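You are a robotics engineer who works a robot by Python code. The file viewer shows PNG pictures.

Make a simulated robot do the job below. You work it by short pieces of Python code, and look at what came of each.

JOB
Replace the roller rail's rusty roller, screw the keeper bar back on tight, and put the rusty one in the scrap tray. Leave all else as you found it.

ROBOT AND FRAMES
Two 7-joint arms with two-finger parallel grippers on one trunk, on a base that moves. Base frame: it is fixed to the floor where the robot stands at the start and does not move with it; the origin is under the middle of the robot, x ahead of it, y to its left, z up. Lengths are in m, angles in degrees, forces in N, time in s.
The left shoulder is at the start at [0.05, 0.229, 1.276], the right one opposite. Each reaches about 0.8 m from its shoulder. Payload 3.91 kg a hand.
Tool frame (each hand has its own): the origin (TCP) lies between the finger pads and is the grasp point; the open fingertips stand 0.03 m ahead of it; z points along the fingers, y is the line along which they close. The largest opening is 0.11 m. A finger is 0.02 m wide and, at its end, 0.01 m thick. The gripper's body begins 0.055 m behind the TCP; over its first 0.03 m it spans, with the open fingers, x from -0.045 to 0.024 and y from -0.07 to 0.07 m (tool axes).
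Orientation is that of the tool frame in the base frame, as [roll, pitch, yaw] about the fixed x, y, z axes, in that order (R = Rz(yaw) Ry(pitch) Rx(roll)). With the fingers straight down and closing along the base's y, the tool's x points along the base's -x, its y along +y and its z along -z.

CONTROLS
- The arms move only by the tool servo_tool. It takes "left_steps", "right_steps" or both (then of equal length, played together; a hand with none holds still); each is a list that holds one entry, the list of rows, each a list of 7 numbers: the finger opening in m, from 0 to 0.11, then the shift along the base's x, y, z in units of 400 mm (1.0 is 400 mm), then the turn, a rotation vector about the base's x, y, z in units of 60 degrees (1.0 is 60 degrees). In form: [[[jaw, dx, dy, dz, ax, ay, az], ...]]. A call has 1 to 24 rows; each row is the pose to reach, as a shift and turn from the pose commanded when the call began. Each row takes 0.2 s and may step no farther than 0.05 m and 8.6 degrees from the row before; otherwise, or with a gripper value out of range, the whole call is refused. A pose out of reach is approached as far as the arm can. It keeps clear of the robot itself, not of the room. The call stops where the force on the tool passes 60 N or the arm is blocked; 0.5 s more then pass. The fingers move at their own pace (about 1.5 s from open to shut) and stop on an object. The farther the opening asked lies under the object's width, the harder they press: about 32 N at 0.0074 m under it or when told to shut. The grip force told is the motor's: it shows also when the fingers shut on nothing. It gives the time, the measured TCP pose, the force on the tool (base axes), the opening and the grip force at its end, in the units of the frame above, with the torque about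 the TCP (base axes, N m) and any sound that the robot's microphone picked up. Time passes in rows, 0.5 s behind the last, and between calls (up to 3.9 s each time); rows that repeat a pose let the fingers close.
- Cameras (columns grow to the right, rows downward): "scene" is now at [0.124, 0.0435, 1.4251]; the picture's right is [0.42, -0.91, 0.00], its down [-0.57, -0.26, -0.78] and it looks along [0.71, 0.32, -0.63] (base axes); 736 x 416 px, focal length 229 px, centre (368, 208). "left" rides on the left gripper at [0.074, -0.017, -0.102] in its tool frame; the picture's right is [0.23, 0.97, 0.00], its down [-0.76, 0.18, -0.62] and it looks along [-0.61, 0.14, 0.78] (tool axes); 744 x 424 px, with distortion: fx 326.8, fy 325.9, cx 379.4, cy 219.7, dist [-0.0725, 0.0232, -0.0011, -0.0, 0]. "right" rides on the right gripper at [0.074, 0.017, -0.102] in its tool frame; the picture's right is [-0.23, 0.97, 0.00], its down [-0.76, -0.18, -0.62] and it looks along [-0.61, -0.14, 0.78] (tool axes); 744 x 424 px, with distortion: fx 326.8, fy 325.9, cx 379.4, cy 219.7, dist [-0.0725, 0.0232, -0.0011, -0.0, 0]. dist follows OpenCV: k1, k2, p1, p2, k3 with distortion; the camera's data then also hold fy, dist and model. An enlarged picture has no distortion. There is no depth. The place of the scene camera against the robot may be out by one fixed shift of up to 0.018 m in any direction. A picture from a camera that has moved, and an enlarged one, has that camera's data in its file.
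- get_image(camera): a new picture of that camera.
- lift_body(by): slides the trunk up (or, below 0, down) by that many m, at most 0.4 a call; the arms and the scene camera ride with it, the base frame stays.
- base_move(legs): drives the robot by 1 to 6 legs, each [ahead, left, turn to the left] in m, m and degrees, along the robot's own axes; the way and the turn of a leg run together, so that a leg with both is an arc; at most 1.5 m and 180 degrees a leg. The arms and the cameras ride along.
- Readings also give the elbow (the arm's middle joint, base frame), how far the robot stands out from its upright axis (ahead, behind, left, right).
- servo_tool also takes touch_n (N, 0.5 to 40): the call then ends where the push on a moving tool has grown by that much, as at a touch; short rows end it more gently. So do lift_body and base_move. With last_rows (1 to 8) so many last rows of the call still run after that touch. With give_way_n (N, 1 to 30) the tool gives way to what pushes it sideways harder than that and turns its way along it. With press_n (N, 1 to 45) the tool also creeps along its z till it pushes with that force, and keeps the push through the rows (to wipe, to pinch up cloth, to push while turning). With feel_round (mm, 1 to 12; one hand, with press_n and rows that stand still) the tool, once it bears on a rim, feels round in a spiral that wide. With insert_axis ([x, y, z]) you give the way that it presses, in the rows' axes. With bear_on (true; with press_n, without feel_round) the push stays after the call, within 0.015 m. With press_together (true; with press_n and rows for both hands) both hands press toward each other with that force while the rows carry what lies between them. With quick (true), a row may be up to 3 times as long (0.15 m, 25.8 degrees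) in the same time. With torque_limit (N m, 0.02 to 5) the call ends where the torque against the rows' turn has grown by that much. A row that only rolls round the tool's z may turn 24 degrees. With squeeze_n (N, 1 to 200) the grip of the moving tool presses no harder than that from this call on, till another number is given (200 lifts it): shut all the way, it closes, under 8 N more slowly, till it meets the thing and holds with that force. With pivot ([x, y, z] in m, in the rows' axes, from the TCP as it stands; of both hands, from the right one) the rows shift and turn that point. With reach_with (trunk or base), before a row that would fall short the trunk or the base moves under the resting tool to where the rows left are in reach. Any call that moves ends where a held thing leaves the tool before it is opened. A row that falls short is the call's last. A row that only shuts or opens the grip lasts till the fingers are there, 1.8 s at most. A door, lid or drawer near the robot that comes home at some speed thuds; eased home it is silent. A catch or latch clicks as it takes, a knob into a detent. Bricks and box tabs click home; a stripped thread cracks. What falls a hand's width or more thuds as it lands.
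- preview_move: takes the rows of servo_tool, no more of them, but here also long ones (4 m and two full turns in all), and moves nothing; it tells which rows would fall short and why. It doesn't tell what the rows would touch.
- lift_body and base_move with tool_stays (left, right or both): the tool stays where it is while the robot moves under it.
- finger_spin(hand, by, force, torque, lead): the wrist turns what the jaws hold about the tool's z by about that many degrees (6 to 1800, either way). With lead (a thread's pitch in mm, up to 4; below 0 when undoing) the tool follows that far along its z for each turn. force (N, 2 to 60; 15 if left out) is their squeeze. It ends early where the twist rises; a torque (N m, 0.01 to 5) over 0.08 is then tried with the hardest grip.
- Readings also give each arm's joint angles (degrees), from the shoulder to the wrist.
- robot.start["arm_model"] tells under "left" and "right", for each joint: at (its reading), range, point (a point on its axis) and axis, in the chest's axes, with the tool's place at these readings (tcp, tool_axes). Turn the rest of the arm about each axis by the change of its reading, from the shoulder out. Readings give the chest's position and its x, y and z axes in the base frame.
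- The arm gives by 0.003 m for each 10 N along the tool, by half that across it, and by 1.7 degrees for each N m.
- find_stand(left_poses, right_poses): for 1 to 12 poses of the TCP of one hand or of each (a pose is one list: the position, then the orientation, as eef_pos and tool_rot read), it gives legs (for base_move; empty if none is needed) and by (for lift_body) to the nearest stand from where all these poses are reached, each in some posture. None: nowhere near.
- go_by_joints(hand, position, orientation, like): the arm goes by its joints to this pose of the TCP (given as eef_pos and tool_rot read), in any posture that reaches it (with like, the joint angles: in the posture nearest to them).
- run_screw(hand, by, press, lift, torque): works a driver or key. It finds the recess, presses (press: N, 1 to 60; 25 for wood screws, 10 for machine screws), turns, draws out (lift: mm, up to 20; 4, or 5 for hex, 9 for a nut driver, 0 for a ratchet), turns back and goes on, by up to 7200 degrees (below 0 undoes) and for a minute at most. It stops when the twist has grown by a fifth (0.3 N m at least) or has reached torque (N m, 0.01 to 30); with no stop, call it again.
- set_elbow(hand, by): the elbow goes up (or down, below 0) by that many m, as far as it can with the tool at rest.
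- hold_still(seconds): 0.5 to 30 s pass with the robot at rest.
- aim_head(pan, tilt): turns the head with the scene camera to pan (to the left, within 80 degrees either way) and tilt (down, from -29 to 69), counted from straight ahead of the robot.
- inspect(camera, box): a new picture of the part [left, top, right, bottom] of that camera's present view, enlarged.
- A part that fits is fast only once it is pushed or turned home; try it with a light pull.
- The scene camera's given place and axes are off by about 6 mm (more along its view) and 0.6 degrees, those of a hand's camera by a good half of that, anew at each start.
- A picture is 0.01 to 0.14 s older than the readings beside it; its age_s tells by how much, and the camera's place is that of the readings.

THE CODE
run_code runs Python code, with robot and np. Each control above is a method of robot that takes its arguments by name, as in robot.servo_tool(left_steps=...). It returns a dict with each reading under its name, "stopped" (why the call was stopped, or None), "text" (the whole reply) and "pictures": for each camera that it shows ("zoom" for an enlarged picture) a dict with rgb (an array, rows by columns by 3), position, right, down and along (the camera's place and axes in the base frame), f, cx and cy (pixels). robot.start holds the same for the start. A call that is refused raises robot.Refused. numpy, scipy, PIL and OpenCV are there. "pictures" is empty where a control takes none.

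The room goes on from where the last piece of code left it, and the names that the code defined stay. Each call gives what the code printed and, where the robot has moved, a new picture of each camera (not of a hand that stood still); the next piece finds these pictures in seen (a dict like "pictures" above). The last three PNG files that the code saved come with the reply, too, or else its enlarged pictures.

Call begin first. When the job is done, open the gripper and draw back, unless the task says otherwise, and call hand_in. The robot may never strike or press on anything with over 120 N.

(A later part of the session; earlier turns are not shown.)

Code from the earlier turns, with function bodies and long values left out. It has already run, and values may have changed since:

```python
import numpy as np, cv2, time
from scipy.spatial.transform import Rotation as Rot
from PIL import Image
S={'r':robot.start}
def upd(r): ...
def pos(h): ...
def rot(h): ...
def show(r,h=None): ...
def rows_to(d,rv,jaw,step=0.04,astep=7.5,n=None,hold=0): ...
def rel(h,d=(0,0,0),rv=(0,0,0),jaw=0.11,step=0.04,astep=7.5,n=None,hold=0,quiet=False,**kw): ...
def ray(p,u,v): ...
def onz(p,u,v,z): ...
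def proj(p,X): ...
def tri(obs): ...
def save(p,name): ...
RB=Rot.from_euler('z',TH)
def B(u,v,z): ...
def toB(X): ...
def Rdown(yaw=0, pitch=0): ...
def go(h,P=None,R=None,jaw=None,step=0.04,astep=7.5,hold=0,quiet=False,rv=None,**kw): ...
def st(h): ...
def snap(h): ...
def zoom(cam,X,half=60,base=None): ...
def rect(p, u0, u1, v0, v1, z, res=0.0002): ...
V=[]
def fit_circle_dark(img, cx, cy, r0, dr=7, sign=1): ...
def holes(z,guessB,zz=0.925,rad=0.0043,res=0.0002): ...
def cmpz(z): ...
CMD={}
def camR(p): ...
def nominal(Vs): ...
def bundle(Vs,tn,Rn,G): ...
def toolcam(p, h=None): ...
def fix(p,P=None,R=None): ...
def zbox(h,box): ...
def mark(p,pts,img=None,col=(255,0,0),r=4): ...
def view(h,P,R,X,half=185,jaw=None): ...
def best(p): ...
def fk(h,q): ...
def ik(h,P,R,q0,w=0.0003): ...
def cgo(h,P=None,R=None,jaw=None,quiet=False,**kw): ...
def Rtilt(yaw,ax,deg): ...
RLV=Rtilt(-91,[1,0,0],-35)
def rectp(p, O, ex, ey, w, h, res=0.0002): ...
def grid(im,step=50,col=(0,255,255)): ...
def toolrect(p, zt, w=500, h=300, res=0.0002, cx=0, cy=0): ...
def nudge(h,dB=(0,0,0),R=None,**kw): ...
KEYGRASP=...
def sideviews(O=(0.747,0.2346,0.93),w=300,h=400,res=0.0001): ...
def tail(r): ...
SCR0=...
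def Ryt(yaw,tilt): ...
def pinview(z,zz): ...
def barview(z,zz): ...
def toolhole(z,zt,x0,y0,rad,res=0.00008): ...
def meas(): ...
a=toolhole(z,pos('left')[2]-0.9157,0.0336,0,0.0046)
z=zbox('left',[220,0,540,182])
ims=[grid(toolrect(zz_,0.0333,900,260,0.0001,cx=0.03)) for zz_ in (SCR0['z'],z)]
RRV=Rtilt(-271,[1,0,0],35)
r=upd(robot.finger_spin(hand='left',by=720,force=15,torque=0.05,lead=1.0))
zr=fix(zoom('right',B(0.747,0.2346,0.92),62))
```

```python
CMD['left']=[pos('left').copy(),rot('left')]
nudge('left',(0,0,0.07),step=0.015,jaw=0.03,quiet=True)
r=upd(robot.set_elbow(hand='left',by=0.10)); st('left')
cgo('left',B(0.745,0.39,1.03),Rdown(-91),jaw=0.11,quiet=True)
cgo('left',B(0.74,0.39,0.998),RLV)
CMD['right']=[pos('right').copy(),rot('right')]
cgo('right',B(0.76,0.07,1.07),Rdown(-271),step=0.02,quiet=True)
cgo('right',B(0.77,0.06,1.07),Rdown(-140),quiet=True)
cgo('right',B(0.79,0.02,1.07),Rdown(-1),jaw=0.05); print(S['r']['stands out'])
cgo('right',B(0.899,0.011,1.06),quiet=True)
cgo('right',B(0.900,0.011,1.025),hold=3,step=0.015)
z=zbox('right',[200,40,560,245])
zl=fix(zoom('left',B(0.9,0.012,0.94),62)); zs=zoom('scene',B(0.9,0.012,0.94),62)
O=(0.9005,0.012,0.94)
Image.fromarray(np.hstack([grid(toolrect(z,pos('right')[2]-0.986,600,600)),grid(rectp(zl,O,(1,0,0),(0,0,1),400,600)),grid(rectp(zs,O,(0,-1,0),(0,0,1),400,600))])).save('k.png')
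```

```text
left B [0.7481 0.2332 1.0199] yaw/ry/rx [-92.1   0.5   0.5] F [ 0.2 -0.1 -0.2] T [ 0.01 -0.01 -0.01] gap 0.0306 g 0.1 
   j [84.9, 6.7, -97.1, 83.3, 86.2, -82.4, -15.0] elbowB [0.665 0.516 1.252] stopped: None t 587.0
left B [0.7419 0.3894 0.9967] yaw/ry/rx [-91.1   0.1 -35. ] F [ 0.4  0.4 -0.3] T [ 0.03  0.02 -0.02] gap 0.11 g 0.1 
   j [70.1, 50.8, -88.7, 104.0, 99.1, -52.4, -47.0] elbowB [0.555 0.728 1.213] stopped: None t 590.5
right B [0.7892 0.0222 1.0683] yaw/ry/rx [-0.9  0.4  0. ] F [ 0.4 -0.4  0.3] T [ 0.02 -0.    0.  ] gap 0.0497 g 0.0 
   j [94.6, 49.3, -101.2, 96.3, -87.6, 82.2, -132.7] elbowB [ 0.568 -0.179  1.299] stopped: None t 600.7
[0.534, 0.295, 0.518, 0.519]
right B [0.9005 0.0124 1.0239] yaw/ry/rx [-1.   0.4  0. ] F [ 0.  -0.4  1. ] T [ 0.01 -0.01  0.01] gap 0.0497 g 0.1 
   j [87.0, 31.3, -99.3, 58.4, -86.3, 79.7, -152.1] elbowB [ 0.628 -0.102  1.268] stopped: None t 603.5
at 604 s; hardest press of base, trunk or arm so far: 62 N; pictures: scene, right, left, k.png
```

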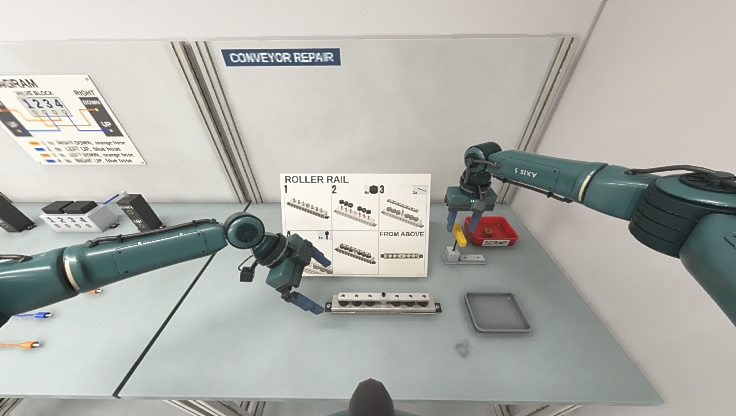

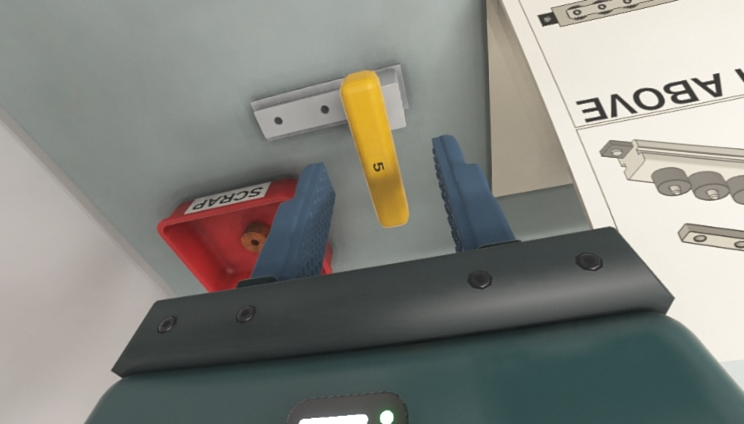

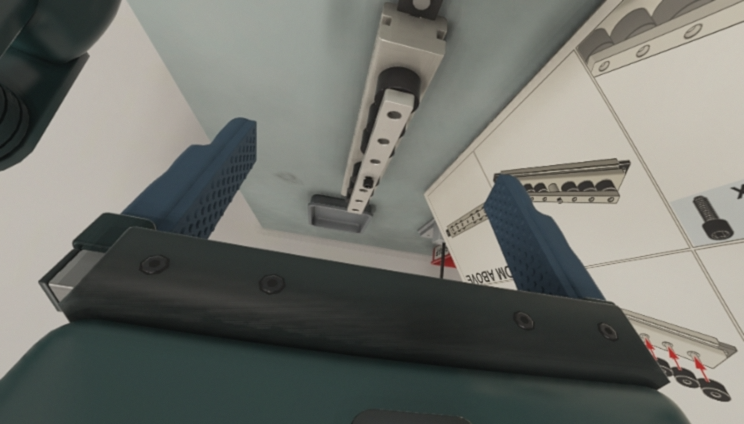

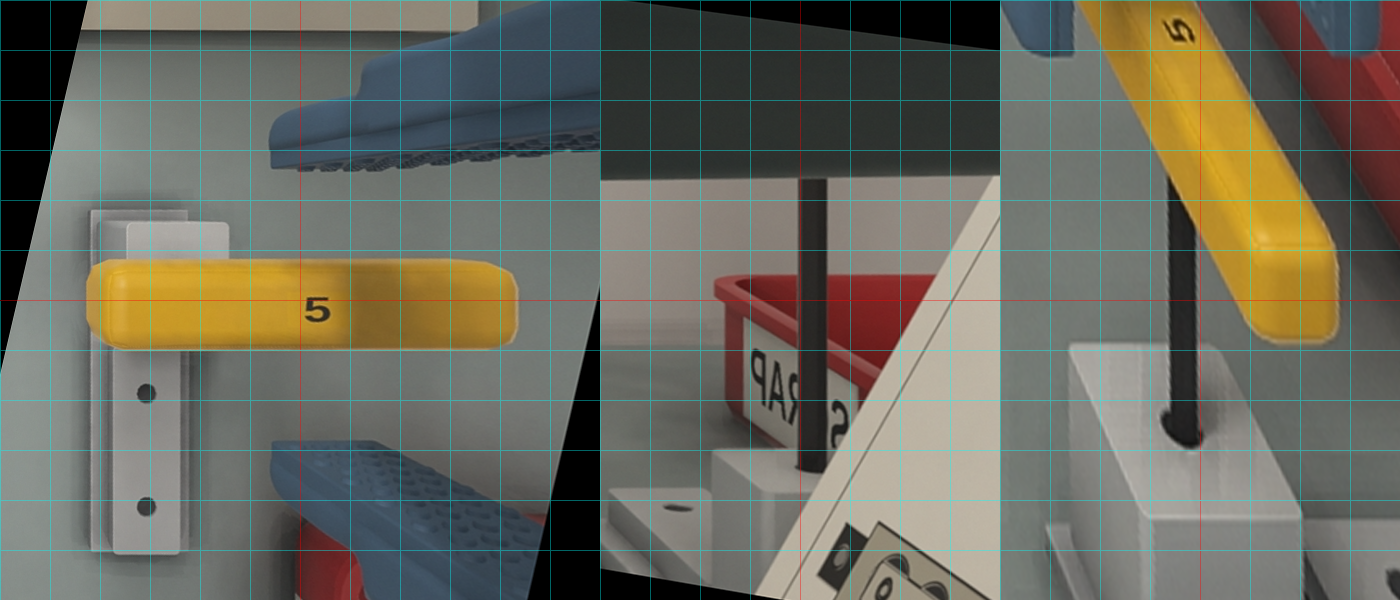

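```python
nudge('right',(0.0025,-0.0017,0),Rdown(-1,0.4),quiet=True)
nudge('right',(0,0,-0.049),step=0.012,hold=3,touch_n=6,jaw=0.04)
z=zbox('right',[200,60,560,265])
Image.fromarray(np.vstack([grid(toolrect(z,-0.011,600,300)),grid(toolrect(KEYGRASP['z'],-0.011,600,300))])).save('k.png')
```

```text
right B [0.9031 0.0094 0.9737] yaw/ry/rx [-1.1 -0.2  0.1] F [-0.4  0.7 -0.7] T [-0.01  0.    0.02] gap 0.0395 g 0.0 
   j [81.9, 29.5, -99.9, 54.3, -87.8, 74.5, -154.0] elbowB [ 0.627 -0.094  1.243] stopped: None t 606.9
at 607 s; hardest press of base, trunk or arm so far: 62 N; pictures: scene, right, k.png
```

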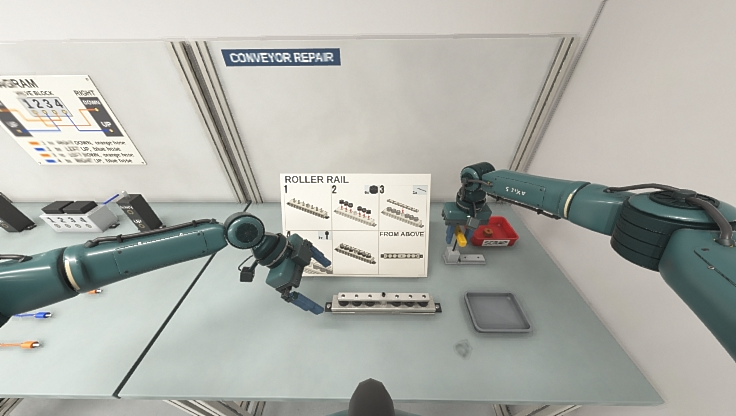

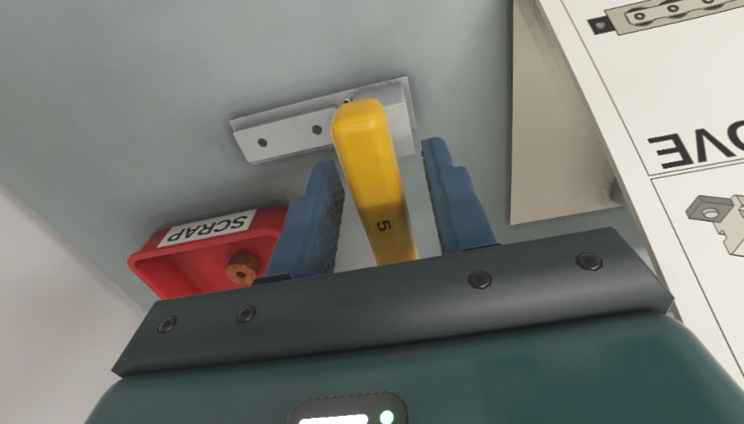

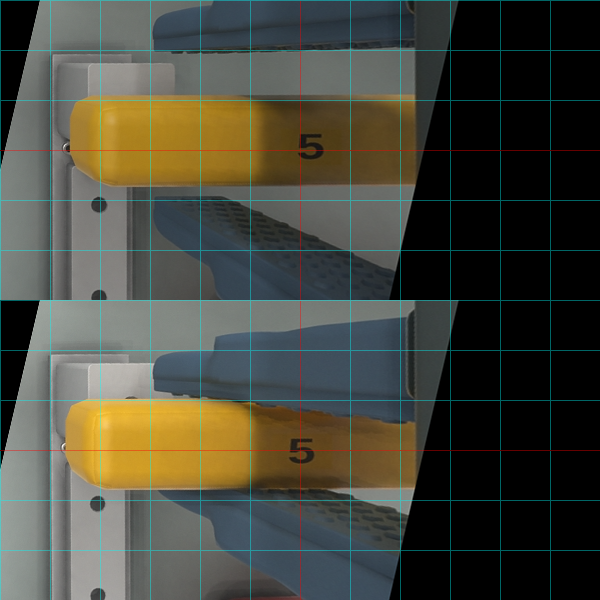

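```python
nudge('right',(0.0005,0.001,0.0016),jaw=0.028,hold=2,quiet=True)
r=cgo('right',jaw=0.0,hold=3,squeeze_n=200)
z=zbox('right',[200,60,560,265]); KEY2=dict(cmd=(CMD['right'][0].copy(),CMD['right'][1]),read=pos('right').copy(),z=z)
nudge('right',(0,0,0.02),step=0.008,touch_n=10,quiet=True)
nudge('right',(0,0,0.045),step=0.015,touch_n=10,quiet=True)
nudge('right',(0,0,0.025),quiet=True)
cgo('right',B(0.77,0.02,1.07),Rdown(-1),quiet=True)
cgo('right',B(0.747,0.2346,1.07),Rdown(-1),quiet=True)
cgo('right',B(0.747,0.2346,1.045),Rdown(-1),step=0.01,hold=3)
a_,b_=sideviews()
cgo('right',None,Rdown(-91),hold=3)
c_,d_=sideviews()
Image.fromarray(np.vstack([np.hstack([a_,b_,c_,d_]),grid(toolrect(z,-0.011,1200,200))])).save('k.png')
```

```text
right B [0.9019 0.01   0.975 ] yaw/ry/rx [-1.1 -0.2  0.1] F [-0.1  0.6  0.3] T [ 0.01 -0.02 -0.01] gap 0.0172 g 32.2 
   j [82.0, 29.5, -99.9, 54.4, -87.8, 74.6, -153.8] elbowB [ 0.632 -0.095  1.243] stopped: None t 609.0
right B [0.7464 0.2333 1.0438] yaw/ry/rx [-1.1  0.1 -0.2] F [ 0.3  0.3 -0.1] T [-0.01  0.   -0.01] gap 0.0172 g 32.6 
   j [91.8, 19.9, -100.8, 95.7, -89.3, 79.9, -103.5] elbowB [ 0.652 -0.048  1.288] stopped: None t 617.5
right B [0.7479 0.2355 1.0435] yaw/ry/rx [-90.9   0.5   0.1] F [ 0.1 -1.3 -0.6] T [ 0.01 -0.02  0.01] gap 0.0172 g 32.4 
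   j [92.4, 19.6, -102.0, 95.2, -88.3, 78.6, -14.0] elbowB [ 0.652 -0.044  1.293] stopped: None t 620.6
at 621 s; hardest press of base, trunk or arm so far: 62 N; pictures: scene, right, k.png
```

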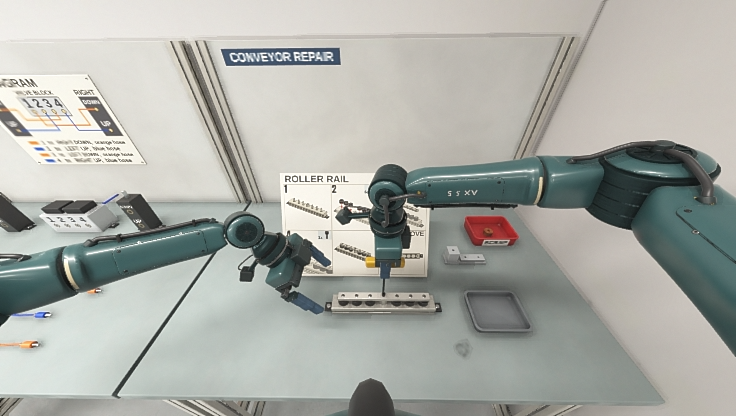

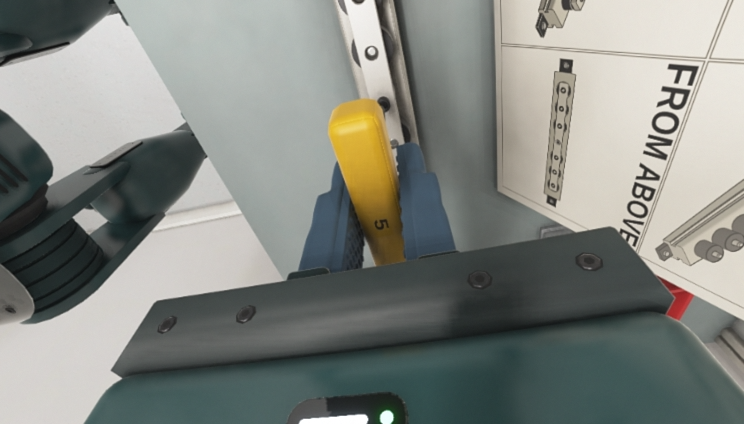

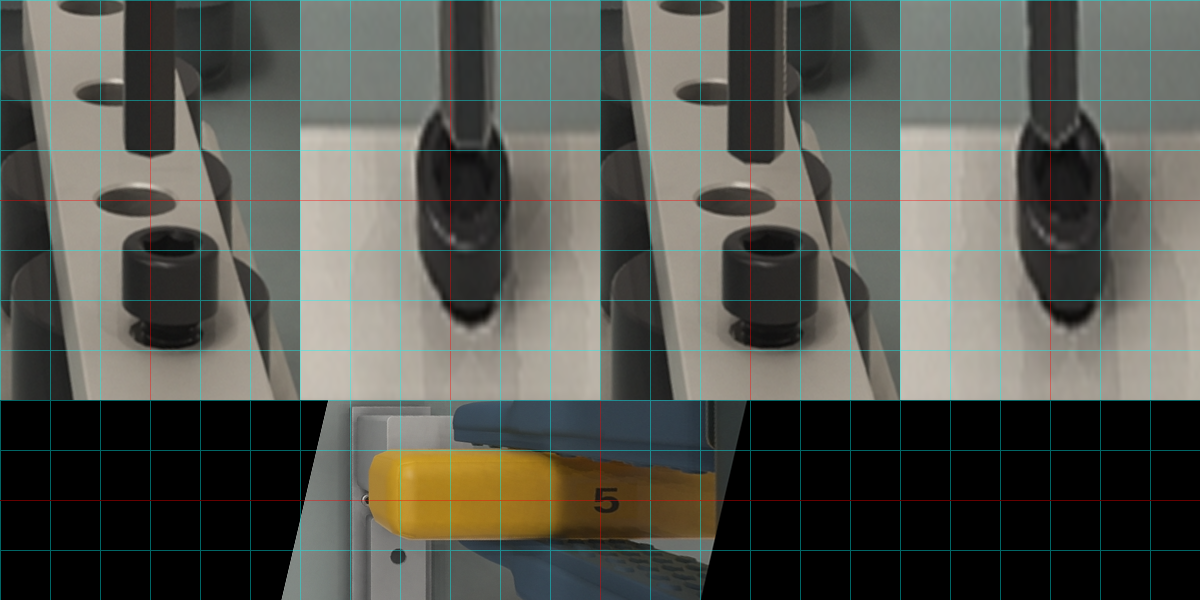

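```python
nudge('right',(0.0012,-0.0008,-0.003),Rtilt(-91,[0,1,0],-0.3),hold=3)
a_,b_=sideviews()
r=upd(robot.run_screw(hand='right',by=1500,press=10,lift=5)); print(tail(r)); st('right')
c_,d_=sideviews()
Image.fromarray(np.hstack([a_,b_,c_,d_])).save('k.png')
```

```text
right B [0.7487 0.2345 1.0408] yaw/ry/rx [-91.1  -0.    0.2] F [-0.2 -0.7 -1.7] T [ 0.01 -0.   -0.03] gap 0.0172 g 31.7 
   j [92.2, 19.8, -102.3, 95.4, -89.0, 78.1, -13.8] elbowB [ 0.652 -0.045  1.292] stopped: None t 621.5
stops so far: 1 | turned: 81.0
right B [0.7471 0.2331 1.036 ] yaw/ry/rx [119.7  -0.3   0.1] F [ 0.1 -1.3 -0.3] T [ 0.03 -0.02  0.  ] gap 0.0172 g 31.4 
   j [83.7, 20.9, -92.9, 95.6, -96.6, 85.3, 135.4] elbowB [ 0.65  -0.051  1.251] stopped: None t 681.8
at 682 s; hardest press of base, trunk or arm so far: 62 N; pictures: scene, right, left, k.png
```

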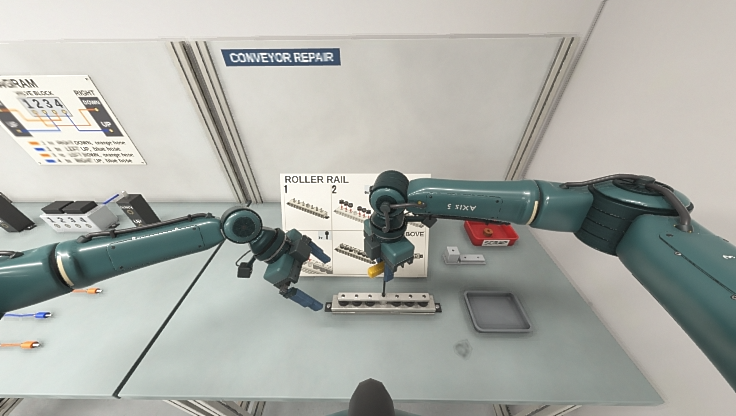

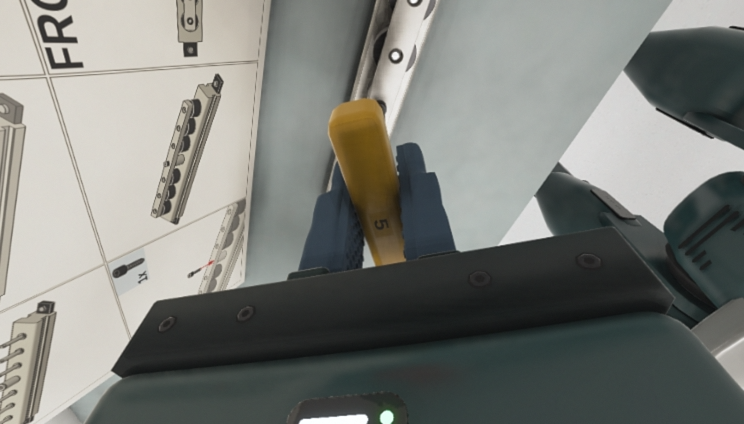

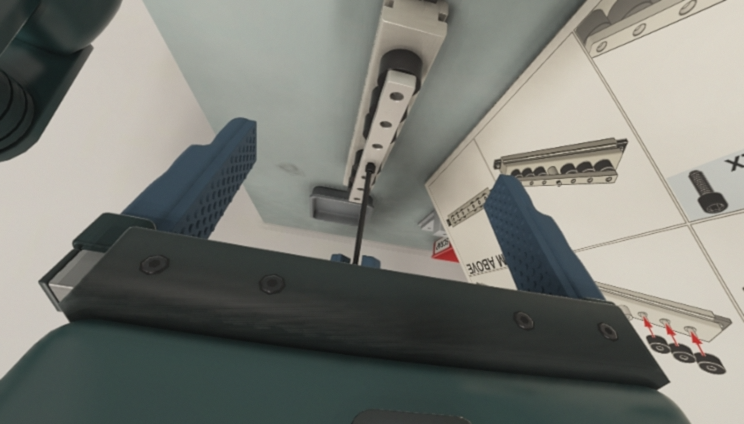

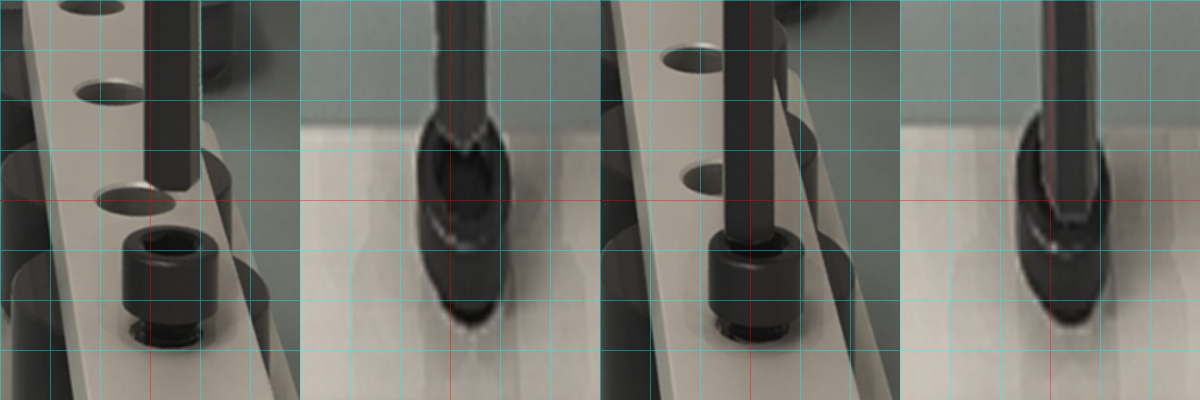

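```python
r=upd(robot.run_screw(hand='right',by=1500,press=10,lift=5)); print(tail(r)); st('right')
c_,d_=sideviews()
Image.fromarray(np.hstack([c_,d_])).save('k.png')
```

```text
stops so far: 1 | turned: 856.0
right B [0.7461 0.233  1.0345] yaw/ry/rx [110.9  -0.7   0.2] F [ 0.4  0.4 -1.5] T [-0.   -0.01 -0.01] gap 0.0172 g 31.9 
   j [69.7, 19.7, -75.0, 96.2, -108.8, 99.0, 141.4] elbowB [ 0.636 -0.045  1.18 ] stopped: None t 732.6
at 733 s; hardest press of base, trunk or arm so far: 62 N; pictures: scene, right, k.png
```

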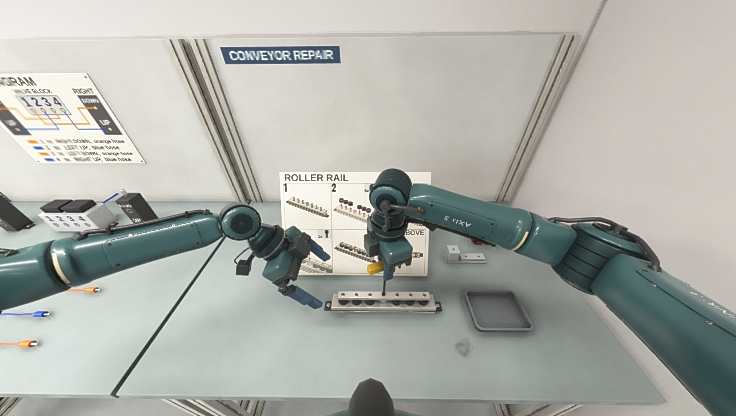

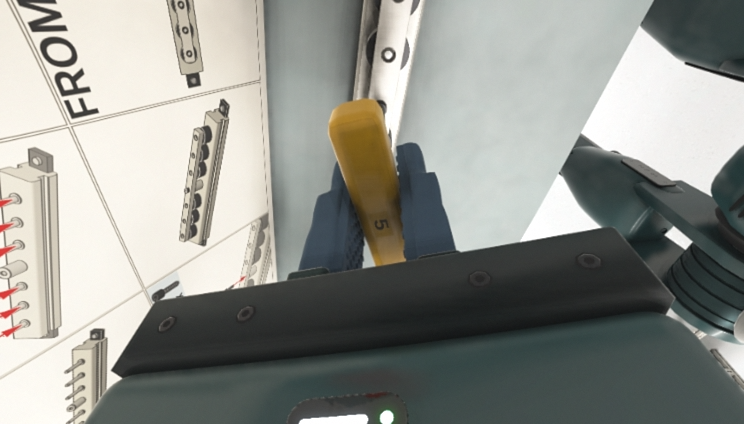

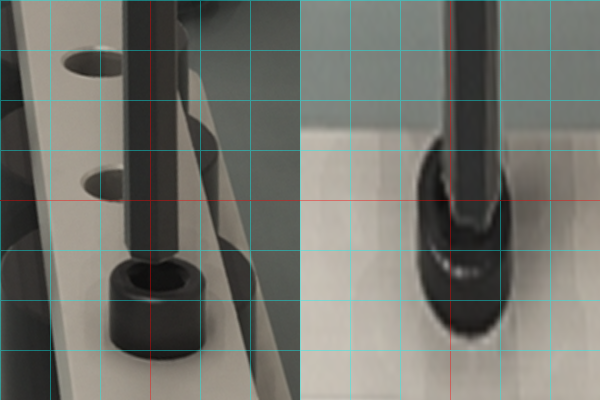

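```python
CMD['right']=[pos('right').copy(),rot('right')]
nudge('right',(0,0,0.005),hold=1,quiet=True)
r=upd(robot.set_elbow(hand='right',by=0.12)); st('right')
a_,b_=sideviews()
Image.fromarray(np.hstack([a_,b_])).save('k.png')
```

```text
right B [0.746  0.2337 1.0392] yaw/ry/rx [110.7  -0.6   0.3] F [-0.2 -1.1 -1. ] T [0.04 0.   0.03] gap 0.0172 g 32.0 
   j [94.5, 19.9, -104.3, 96.5, -87.5, 76.5, 144.8] elbowB [ 0.653 -0.046  1.297] stopped: None t 734.5
at 734 s; hardest press of base, trunk or arm so far: 62 N; pictures: scene, right, k.png
```

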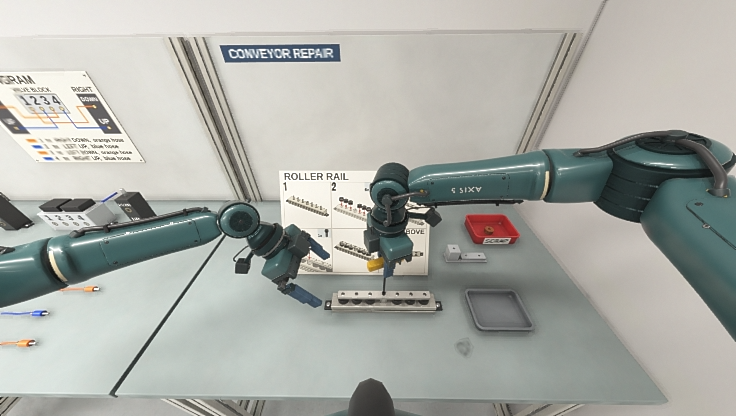

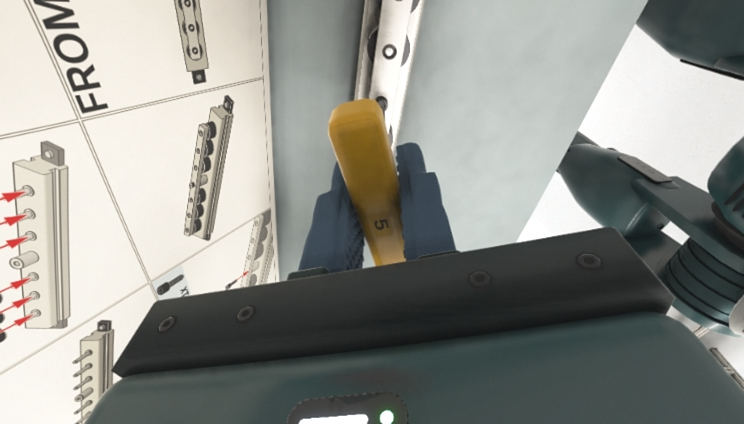

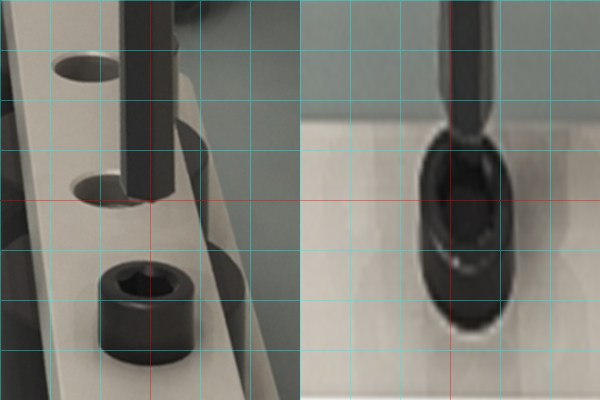

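```python
nudge('right',(0,0,-0.003),hold=2,quiet=True)
r=upd(robot.run_screw(hand='right',by=720,press=10,lift=5)); print(tail(r)); st('right')
c_,d_=sideviews()
Image.fromarray(np.hstack([c_,d_])).save('k.png')
```

```text
stops so far: 1 | turned: 138.0 | stopped: the twist has grown
right B [0.7463 0.2353 1.0271] yaw/ry/rx [177.2  -0.2   0.1] F [ 0.3 -0.1 -0.5] T [ 0.01 -0.03  0.  ] gap 0.0172 g 31.9 
   j [84.8, 20.5, -95.0, 95.1, -95.7, 83.6, 77.8] elbowB [ 0.652 -0.046  1.253] stopped: the twist has grown t 758.6
at 759 s; hardest press of base, trunk or arm so far: 62 N; pictures: scene, right, k.png
```

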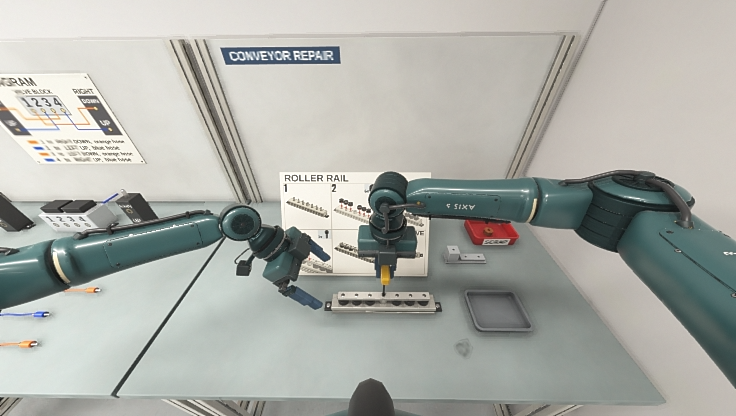

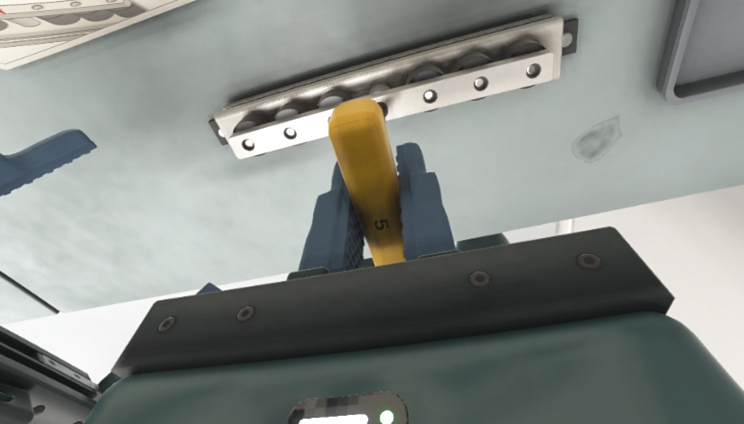

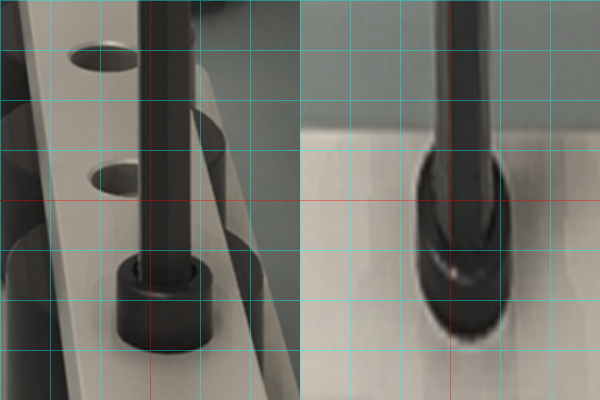

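```python
CMD['right']=[pos('right').copy(),rot('right')]
def yawB(): return (RB.inv()*rot('right')*Rot.from_euler('xyz',[180,0,180],degrees=True).inv()).as_euler('zyx',degrees=True)[0]%360
rel('right',(0,0,-0.001),jaw=0.0,hold=1,quiet=True)
tot=0
for i in range(14):
    r=rel('right',(0,0,0),(0,0,-2.5),jaw=0.0,hold=1,quiet=True); tot+=2.5
    print(tot,round(yawB(),1),r['right_torque'],r['right_force'],r['right_finger_gap'],r['right_grasp_force'],r['stopped'],tail(r)[15:])
    if r['right_torque'][2]>0.6 or r['stopped'] or r['right_finger_gap']>0.0195: break
c_,d_=sideviews()
z=zbox('right',[200,60,560,265])
Image.fromarray(np.hstack([c_,d_,grid(toolrect(z,-0.011,600,400))])).save('k.png')
```

```text
2.5 175.0 [-0.07, 0.08, 0.24] [1.0, -0.4, 3.0] 0.0172 31.4 None 
5.0 172.6 [-0.08, 0.03, 0.28] [1.1, 0.1, 3.7] 0.0172 32.0 None 
7.5 170.1 [-0.05, 0.1, 0.36] [0.8, -0.6, 3.2] 0.0172 32.0 None 
10.0 167.7 [-0.11, 0.07, 0.33] [-0.1, -0.5, 2.2] 0.0172 32.2 None 
12.5 165.3 [-0.05, 0.02, 0.34] [0.0, -1.1, 2.7] 0.0172 31.8 None 
15.0 162.8 [0.04, -0.07, 0.33] [0.9, -0.6, 3.5] 0.0172 32.0 None 
17.5 160.3 [-0.1, 0.03, 0.34] [0.6, -0.1, 3.0] 0.0172 32.2 None 
20.0 157.9 [0.04, 0.03, 0.37] [0.4, 0.9, 2.0] 0.0172 32.0 None 
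22.5 155.4 [0.08, -0.2, 0.36] [1.3, -0.4, 2.8] 0.0172 32.3 None 
25.0 153.0 [0.13, -0.14, 0.38] [1.2, -0.4, 2.5] 0.0172 31.4 None 
27.5 150.5 [0.04, 0.03, 0.38] [0.5, 1.4, 1.6] 0.0172 32.1 None 
30.0 148.0 [-0.02, 0.05, 0.38] [-1.3, 0.4, 3.2] 0.0172 31.8 None 
32.5 145.4 [0.0, -0.05, 0.39] [-0.9, -0.2, 5.6] 0.0172 32.1 None 
35.0 143.2 [0.02, 0.0, 0.44] [-0.6, -1.1, 2.5] 0.0172 32.6 None
at 766 s; hardest press of base, trunk or arm so far: 62 N; pictures: scene, right, k.png
```

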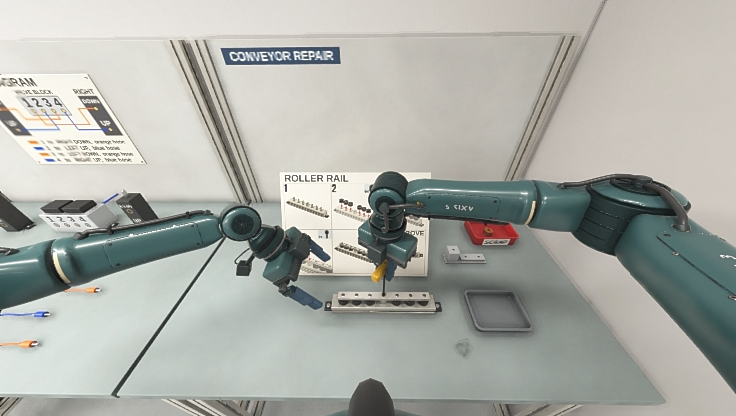

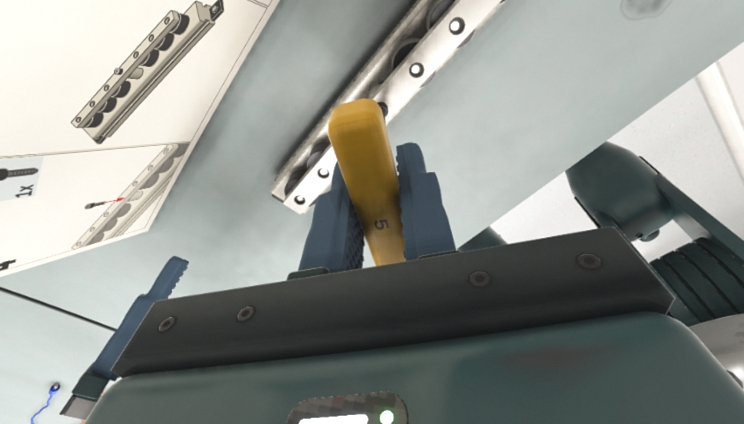

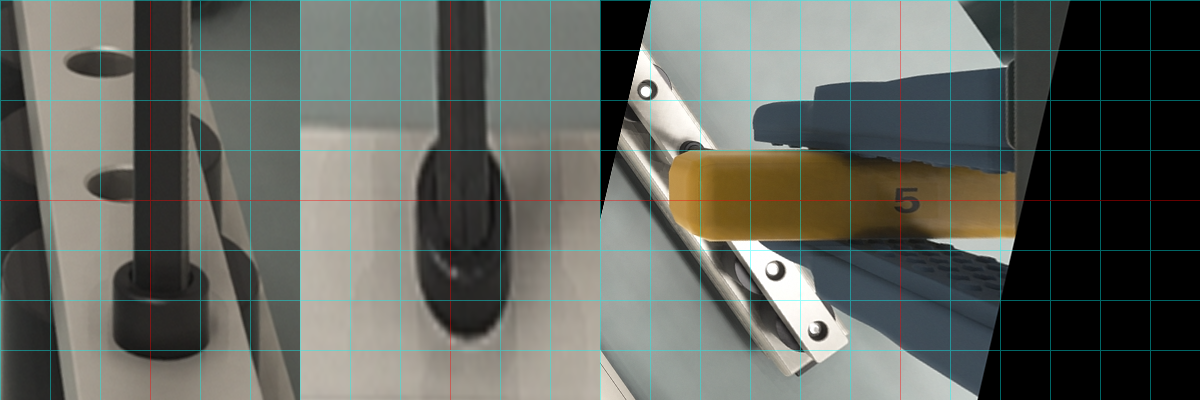

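```python
import os,glob
fs=sorted(glob.glob('*zoom*')); print(len(fs), os.listdir('.')[:10])
for f in fs:
    n=int(f.split('_')[0])
    if 268<n<335:
        im=Image.open(f); print(f,im.size,str(im.info)[:260])
```

```text
0 ['now.json', '.link', 'rect.png', '.new', 'a.png', '.mark', '.shown', 'k.png', 'printed.txt', 'pics']
at 766 s; hardest press of base, trunk or arm so far: 62 N; pictures: none, as the robot has not moved
```

```python
fs=sorted(glob.glob('pics/*zoom*.png')); print(len(fs))
for f in fs:
    n=int(os.path.basename(f).split('_')[0])
    if 290<n<345:
        im=Image.open(f); print(f,im.size,str(im.info)[:300])
```

```text
175
pics/295_zoom.png (744, 423) {}
pics/297_zoom.png (736, 416) {}
pics/304_zoom.png (744, 423) {}
pics/306_zoom.png (736, 416) {}
pics/309_zoom.png (744, 423) {}
pics/311_zoom.png (736, 416) {}
pics/314_zoom.png (744, 423) {}
pics/316_zoom.png (736, 416) {}
pics/320_zoom.png (744, 423) {}
pics/322_zoom.png (736, 416) {}
pics/325_zoom.png (744, 423) {}
pics/327_zoom.png (736, 416) {}
pics/331_zoom.png (744, 423) {}
pics/333_zoom.png (736, 416) {}
pics/336_zoom.png (744, 423) {}
pics/338_zoom.png (736, 416) {}
at 766 s; hardest press of base, trunk or arm so far: 62 N; pictures: none, as the robot has not moved
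```

```python
r=rel('right',(0,0,0),(0,0,1.5),jaw=0.0,hold=1,quiet=True); print(r['right_torque'],yawB())
INSOCK=(pos('right').copy(),rot('right'))
r=rel('right',(0,0,0.014),jaw=0.0,step=0.002,hold=1,quiet=True,touch_n=10); st('right')
CMD['right']=[pos('right').copy(),rot('right')]
st('left'); CMD['left']=[pos('left').copy(),rot('left')]
cgo('left',B(0.7454,0.3896,0.9965),RLV,step=0.003,hold=3)
zn=zoom('left',B(0.747,0.2346,0.93),62)
L=lambda n: np.array(Image.open(f'pics/{n}_zoom.png').convert('RGB'))
ims=[L(304),L(325),L(331),np.asarray(zn['rgb']).astype(np.uint8)]
Image.fromarray(np.hstack([cv2.resize(i[40:260,290:460][::-1,::-1],None,fx=2.2,fy=2.2,interpolation=cv2.INTER_CUBIC) for i in ims])).save('k.png')
```

```text
[0.08, 0.0, 0.14] 143.59995831808772
right B [0.7481 0.2341 1.0283] yaw/ry/rx [143.6   0.2   0.1] F [-1.1  0.1 -2.1] T [-0.    0.05  0.07] gap 0.0172 g 32.6 
   j [83.6, 20.5, -93.5, 94.7, -96.3, 84.8, 110.9] elbowB [ 0.648 -0.052  1.247] stopped: stopped in row 5 (right hand): the force on the tool changed by as much as was asked; the commanded pose now lies on the row's line, as far along as the tool got t 768.2
left B [0.7416 0.3887 1.0126] yaw/ry/rx [-91.1   0.1 -35. ] F [-0.1 -0.5 -0.3] T [0.02 0.01 0.  ] gap 0.11 g 0.1 
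   j [72.8, 51.4, -88.9, 105.5, 100.3, -53.7, -45.6] elbowB [0.554 0.732 1.219] stopped: stopped in row 5 (right hand): the force on the tool changed by as much as was asked; the commanded pose now lies on the row's line, as far along as the tool got t 768.2
left B [0.744  0.3892 0.9984] yaw/ry/rx [-91.1   0.1 -35. ] F [ 0.7 -0.2  0.9] T [-0.03 -0.01 -0.01] gap 0.11 g 0.1 
   j [71.1, 50.7, -89.1, 103.6, 100.0, -52.8, -47.3] elbowB [0.556 0.727 1.213] stopped: None t 770.7
at 771 s; hardest press of base, trunk or arm so far: 62 N; pictures: scene, left, k.png
```

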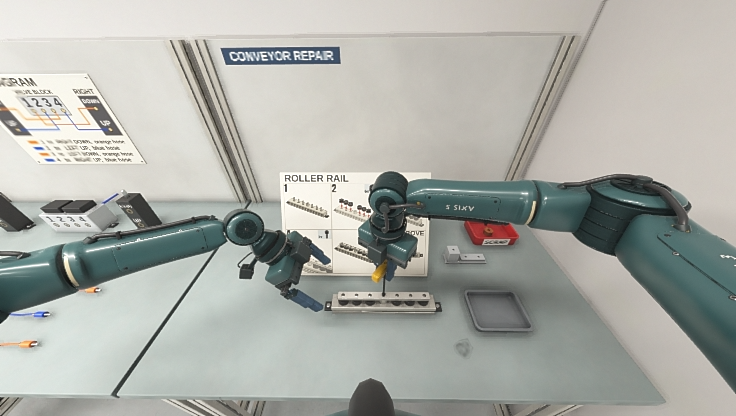

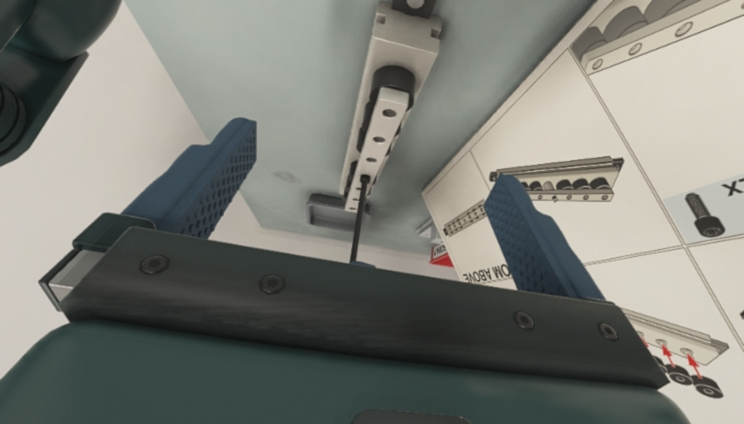

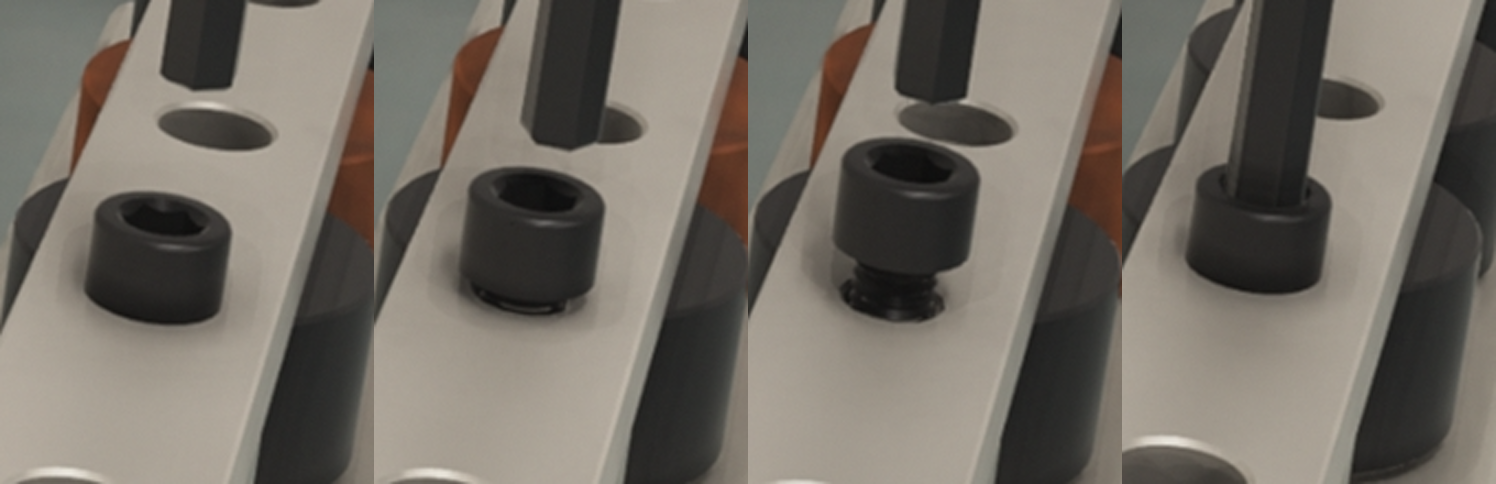

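```python
from scipy.ndimage import gaussian_filter1d, map_coordinates
def prof(im,cx,cy):
    # im flipped upright; sample along the head's axis direction through its front middle
    g=im[::-1,::-1].astype(float).mean(2); ax=np.array([-0.125,0.992]); nx=np.array([0.992,0.125])
    t=np.arange(-45,60,0.1)
    P=np.mean([map_coordinates(g,[cy+t*ax[1]+s*nx[1],cx+t*ax[0]+s*nx[0]],order=3) for s in np.arange(-4,4.1,1)],0)
    return t,P
import io
W=744;H=423
def full(px,py,k): return (W-460+(px-374*k)/2.2, H-260+py/2.2)
data={'orig304':(L(304),full(160,247,0)),'orig320':(L(320),None),'m544':(L(325),full(534,222,1)),'m1514':(L(331),full(907,193,2)),'now':(ims[3],full(1260,218,3))}
canvas=np.full((400,1050,3),255,np.uint8); cols=[(255,0,0),(0,160,0),(0,0,255),(0,0,0)]
k=0
for n,(im,c) in data.items():
    if c is None: continue
    t,P=prof(im,*c); Ps=gaussian_filter1d(P,6)
    m=(abs(t)<5); th=t[m][np.argmax(Ps[m])]
    d=np.gradient(Ps); m2=(t>25)&(t<42); tb=t[m2][np.argmax(d[m2])]
    print(n,'highlight',round(th,2),'bottom',round(tb,2),'height px',round(tb-th,2))
    pts=np.c_[(t-th+45)*10,390-Ps*2.2].astype(np.int32); cv2.polylines(canvas,[pts],False,cols[k],1,cv2.LINE_AA); k+=1
# socket angle at the start, from the top views
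tops=[cv2.resize(np.clip(rectp(best(V[i][1]),(0.747,0.2345,0.9217),(0,-1,0),(1,0,0),175,175,0.0001).astype(float)*3,0,255).astype(np.uint8),(350,350),interpolation=cv2.INTER_CUBIC) for i in (5,7,10)]
Image.fromarray(np.vstack([canvas,np.hstack(tops)])).save('k.png')
```

```text
orig304 highlight -1.0 bottom 34.6 height px 35.6
m544 highlight -0.4 bottom 41.9 height px 42.3
m1514 highlight -0.2 bottom 38.5 height px 38.7
now highlight -0.9 bottom 33.8 height px 34.7
at 771 s; hardest press of base, trunk or arm so far: 62 N; pictures: k.png
```

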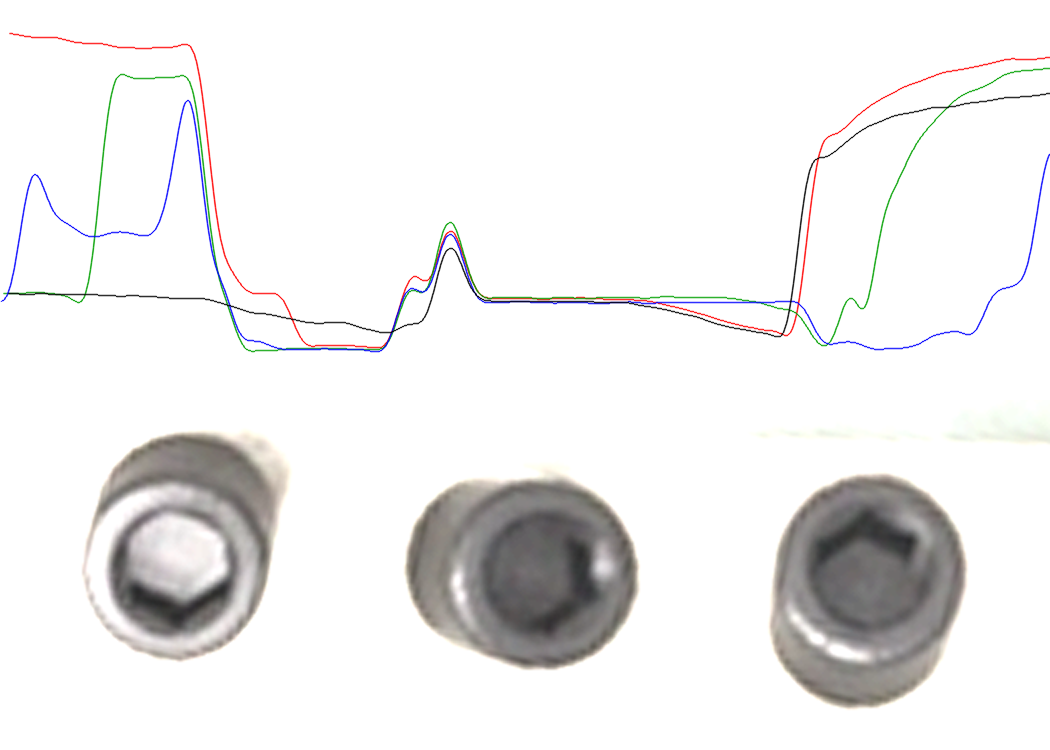

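```python
r=upd(robot.hold_still(seconds=0.6)); print(r['right_torque'],toB(r['right_mean force']))
r=rel('right',(0,0,0),(0,0,1.5),jaw=0.0,hold=2,quiet=True); print(r['right_torque'],r['right_force'],yawB())
if r['right_torque'][2]>0.04:
    r=rel('right',(0,0,0),(0,0,1.0),jaw=0.0,hold=2,quiet=True); print(r['right_torque'],r['right_force'],yawB())
r=rel('right',(0,0,0.014),jaw=0.0,step=0.001,hold=1,quiet=True,touch_n=10); st('right')
c_,d_=sideviews()
z=zbox('right',[200,60,560,265])
Image.fromarray(np.hstack([c_,d_,grid(toolrect(z,-0.011,600,400))])).save('k.png')
```

```text
[0.04, 0.01, 0.0] [-0.5391  0.1162  0.13  ]
[0.04, -0.02, -0.03] [-0.2, 0.9, -2.0] 144.99988288675752
right B [0.7486 0.2331 1.0428] yaw/ry/rx [145.    0.    0.1] F [-0.6  0.9 -1.2] T [-0.03 -0.01  0.  ] gap 0.0172 g 31.9 
   j [84.9, 20.7, -92.5, 95.1, -95.1, 86.1, 109.5] elbowB [ 0.651 -0.05   1.255] stopped: None t 775.2
at 775 s; hardest press of base, trunk or arm so far: 62 N; pictures: scene, right, k.png
```

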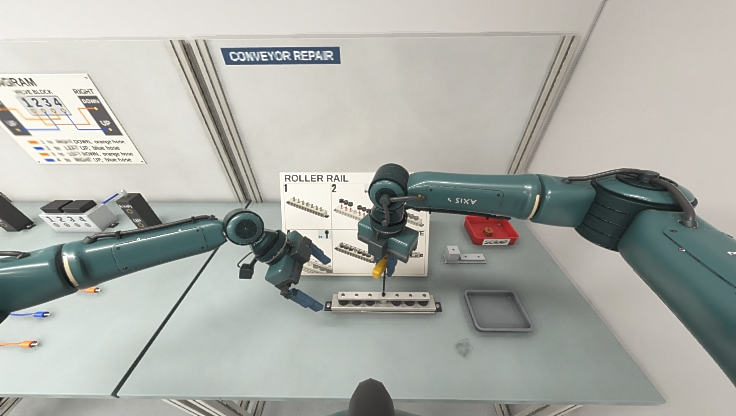

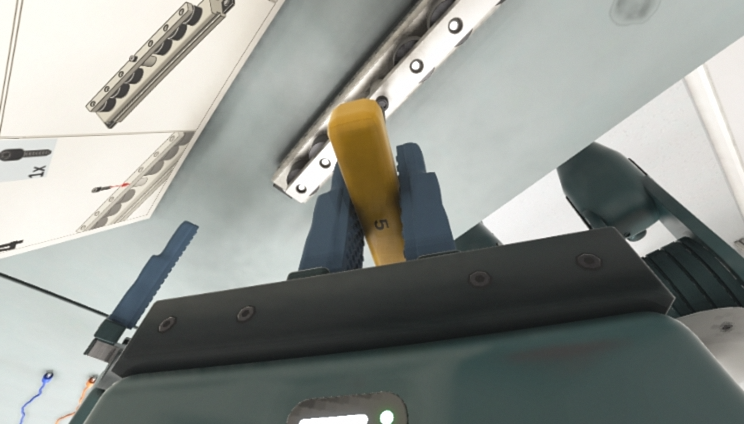

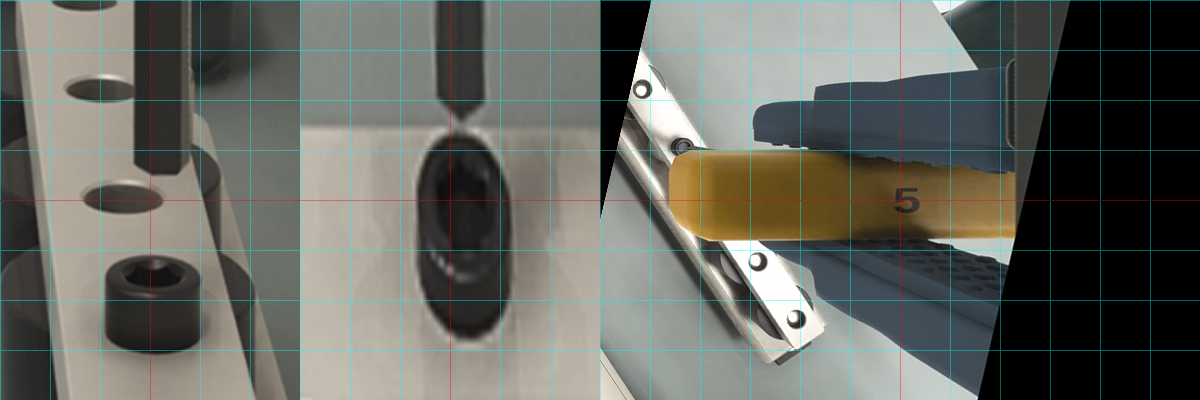

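```python
CMD['right']=[pos('right').copy(),rot('right')]
nudge('right',(0,0,0.03),step=0.015,quiet=True)
cgo('right',None,Rdown(-110),quiet=True)
cgo('right',B(0.76,0.16,1.07),Rdown(-1),quiet=True)
cgo('right',B(0.78,0.015,1.07),quiet=True); print(S['r']['stands out'])
cgo('right',B(0.90,0.011,1.06),Rdown(-1),quiet=True)
cgo('right',B(0.9008,0.011,1.021),Rdown(-1),step=0.012,hold=3)
a_,b_=sideviews((0.9015,0.012,0.91),400,400)
Image.fromarray(np.hstack([a_,b_])).save('k.png')
```

```text
[0.525, 0.295, 0.519, 0.524]
right B [0.9018 0.0114 1.019 ] yaw/ry/rx [-0.9 -0.   0.1] F [ 0.6 -1.  -0.4] T [-0.02  0.    0.  ] gap 0.0172 g 31.6 
   j [83.6, 31.8, -92.1, 58.5, -91.7, 82.5, -152.3] elbowB [ 0.626 -0.105  1.25 ] stopped: None t 786.8
at 787 s; hardest press of base, trunk or arm so far: 62 N; pictures: scene, right, k.png
```

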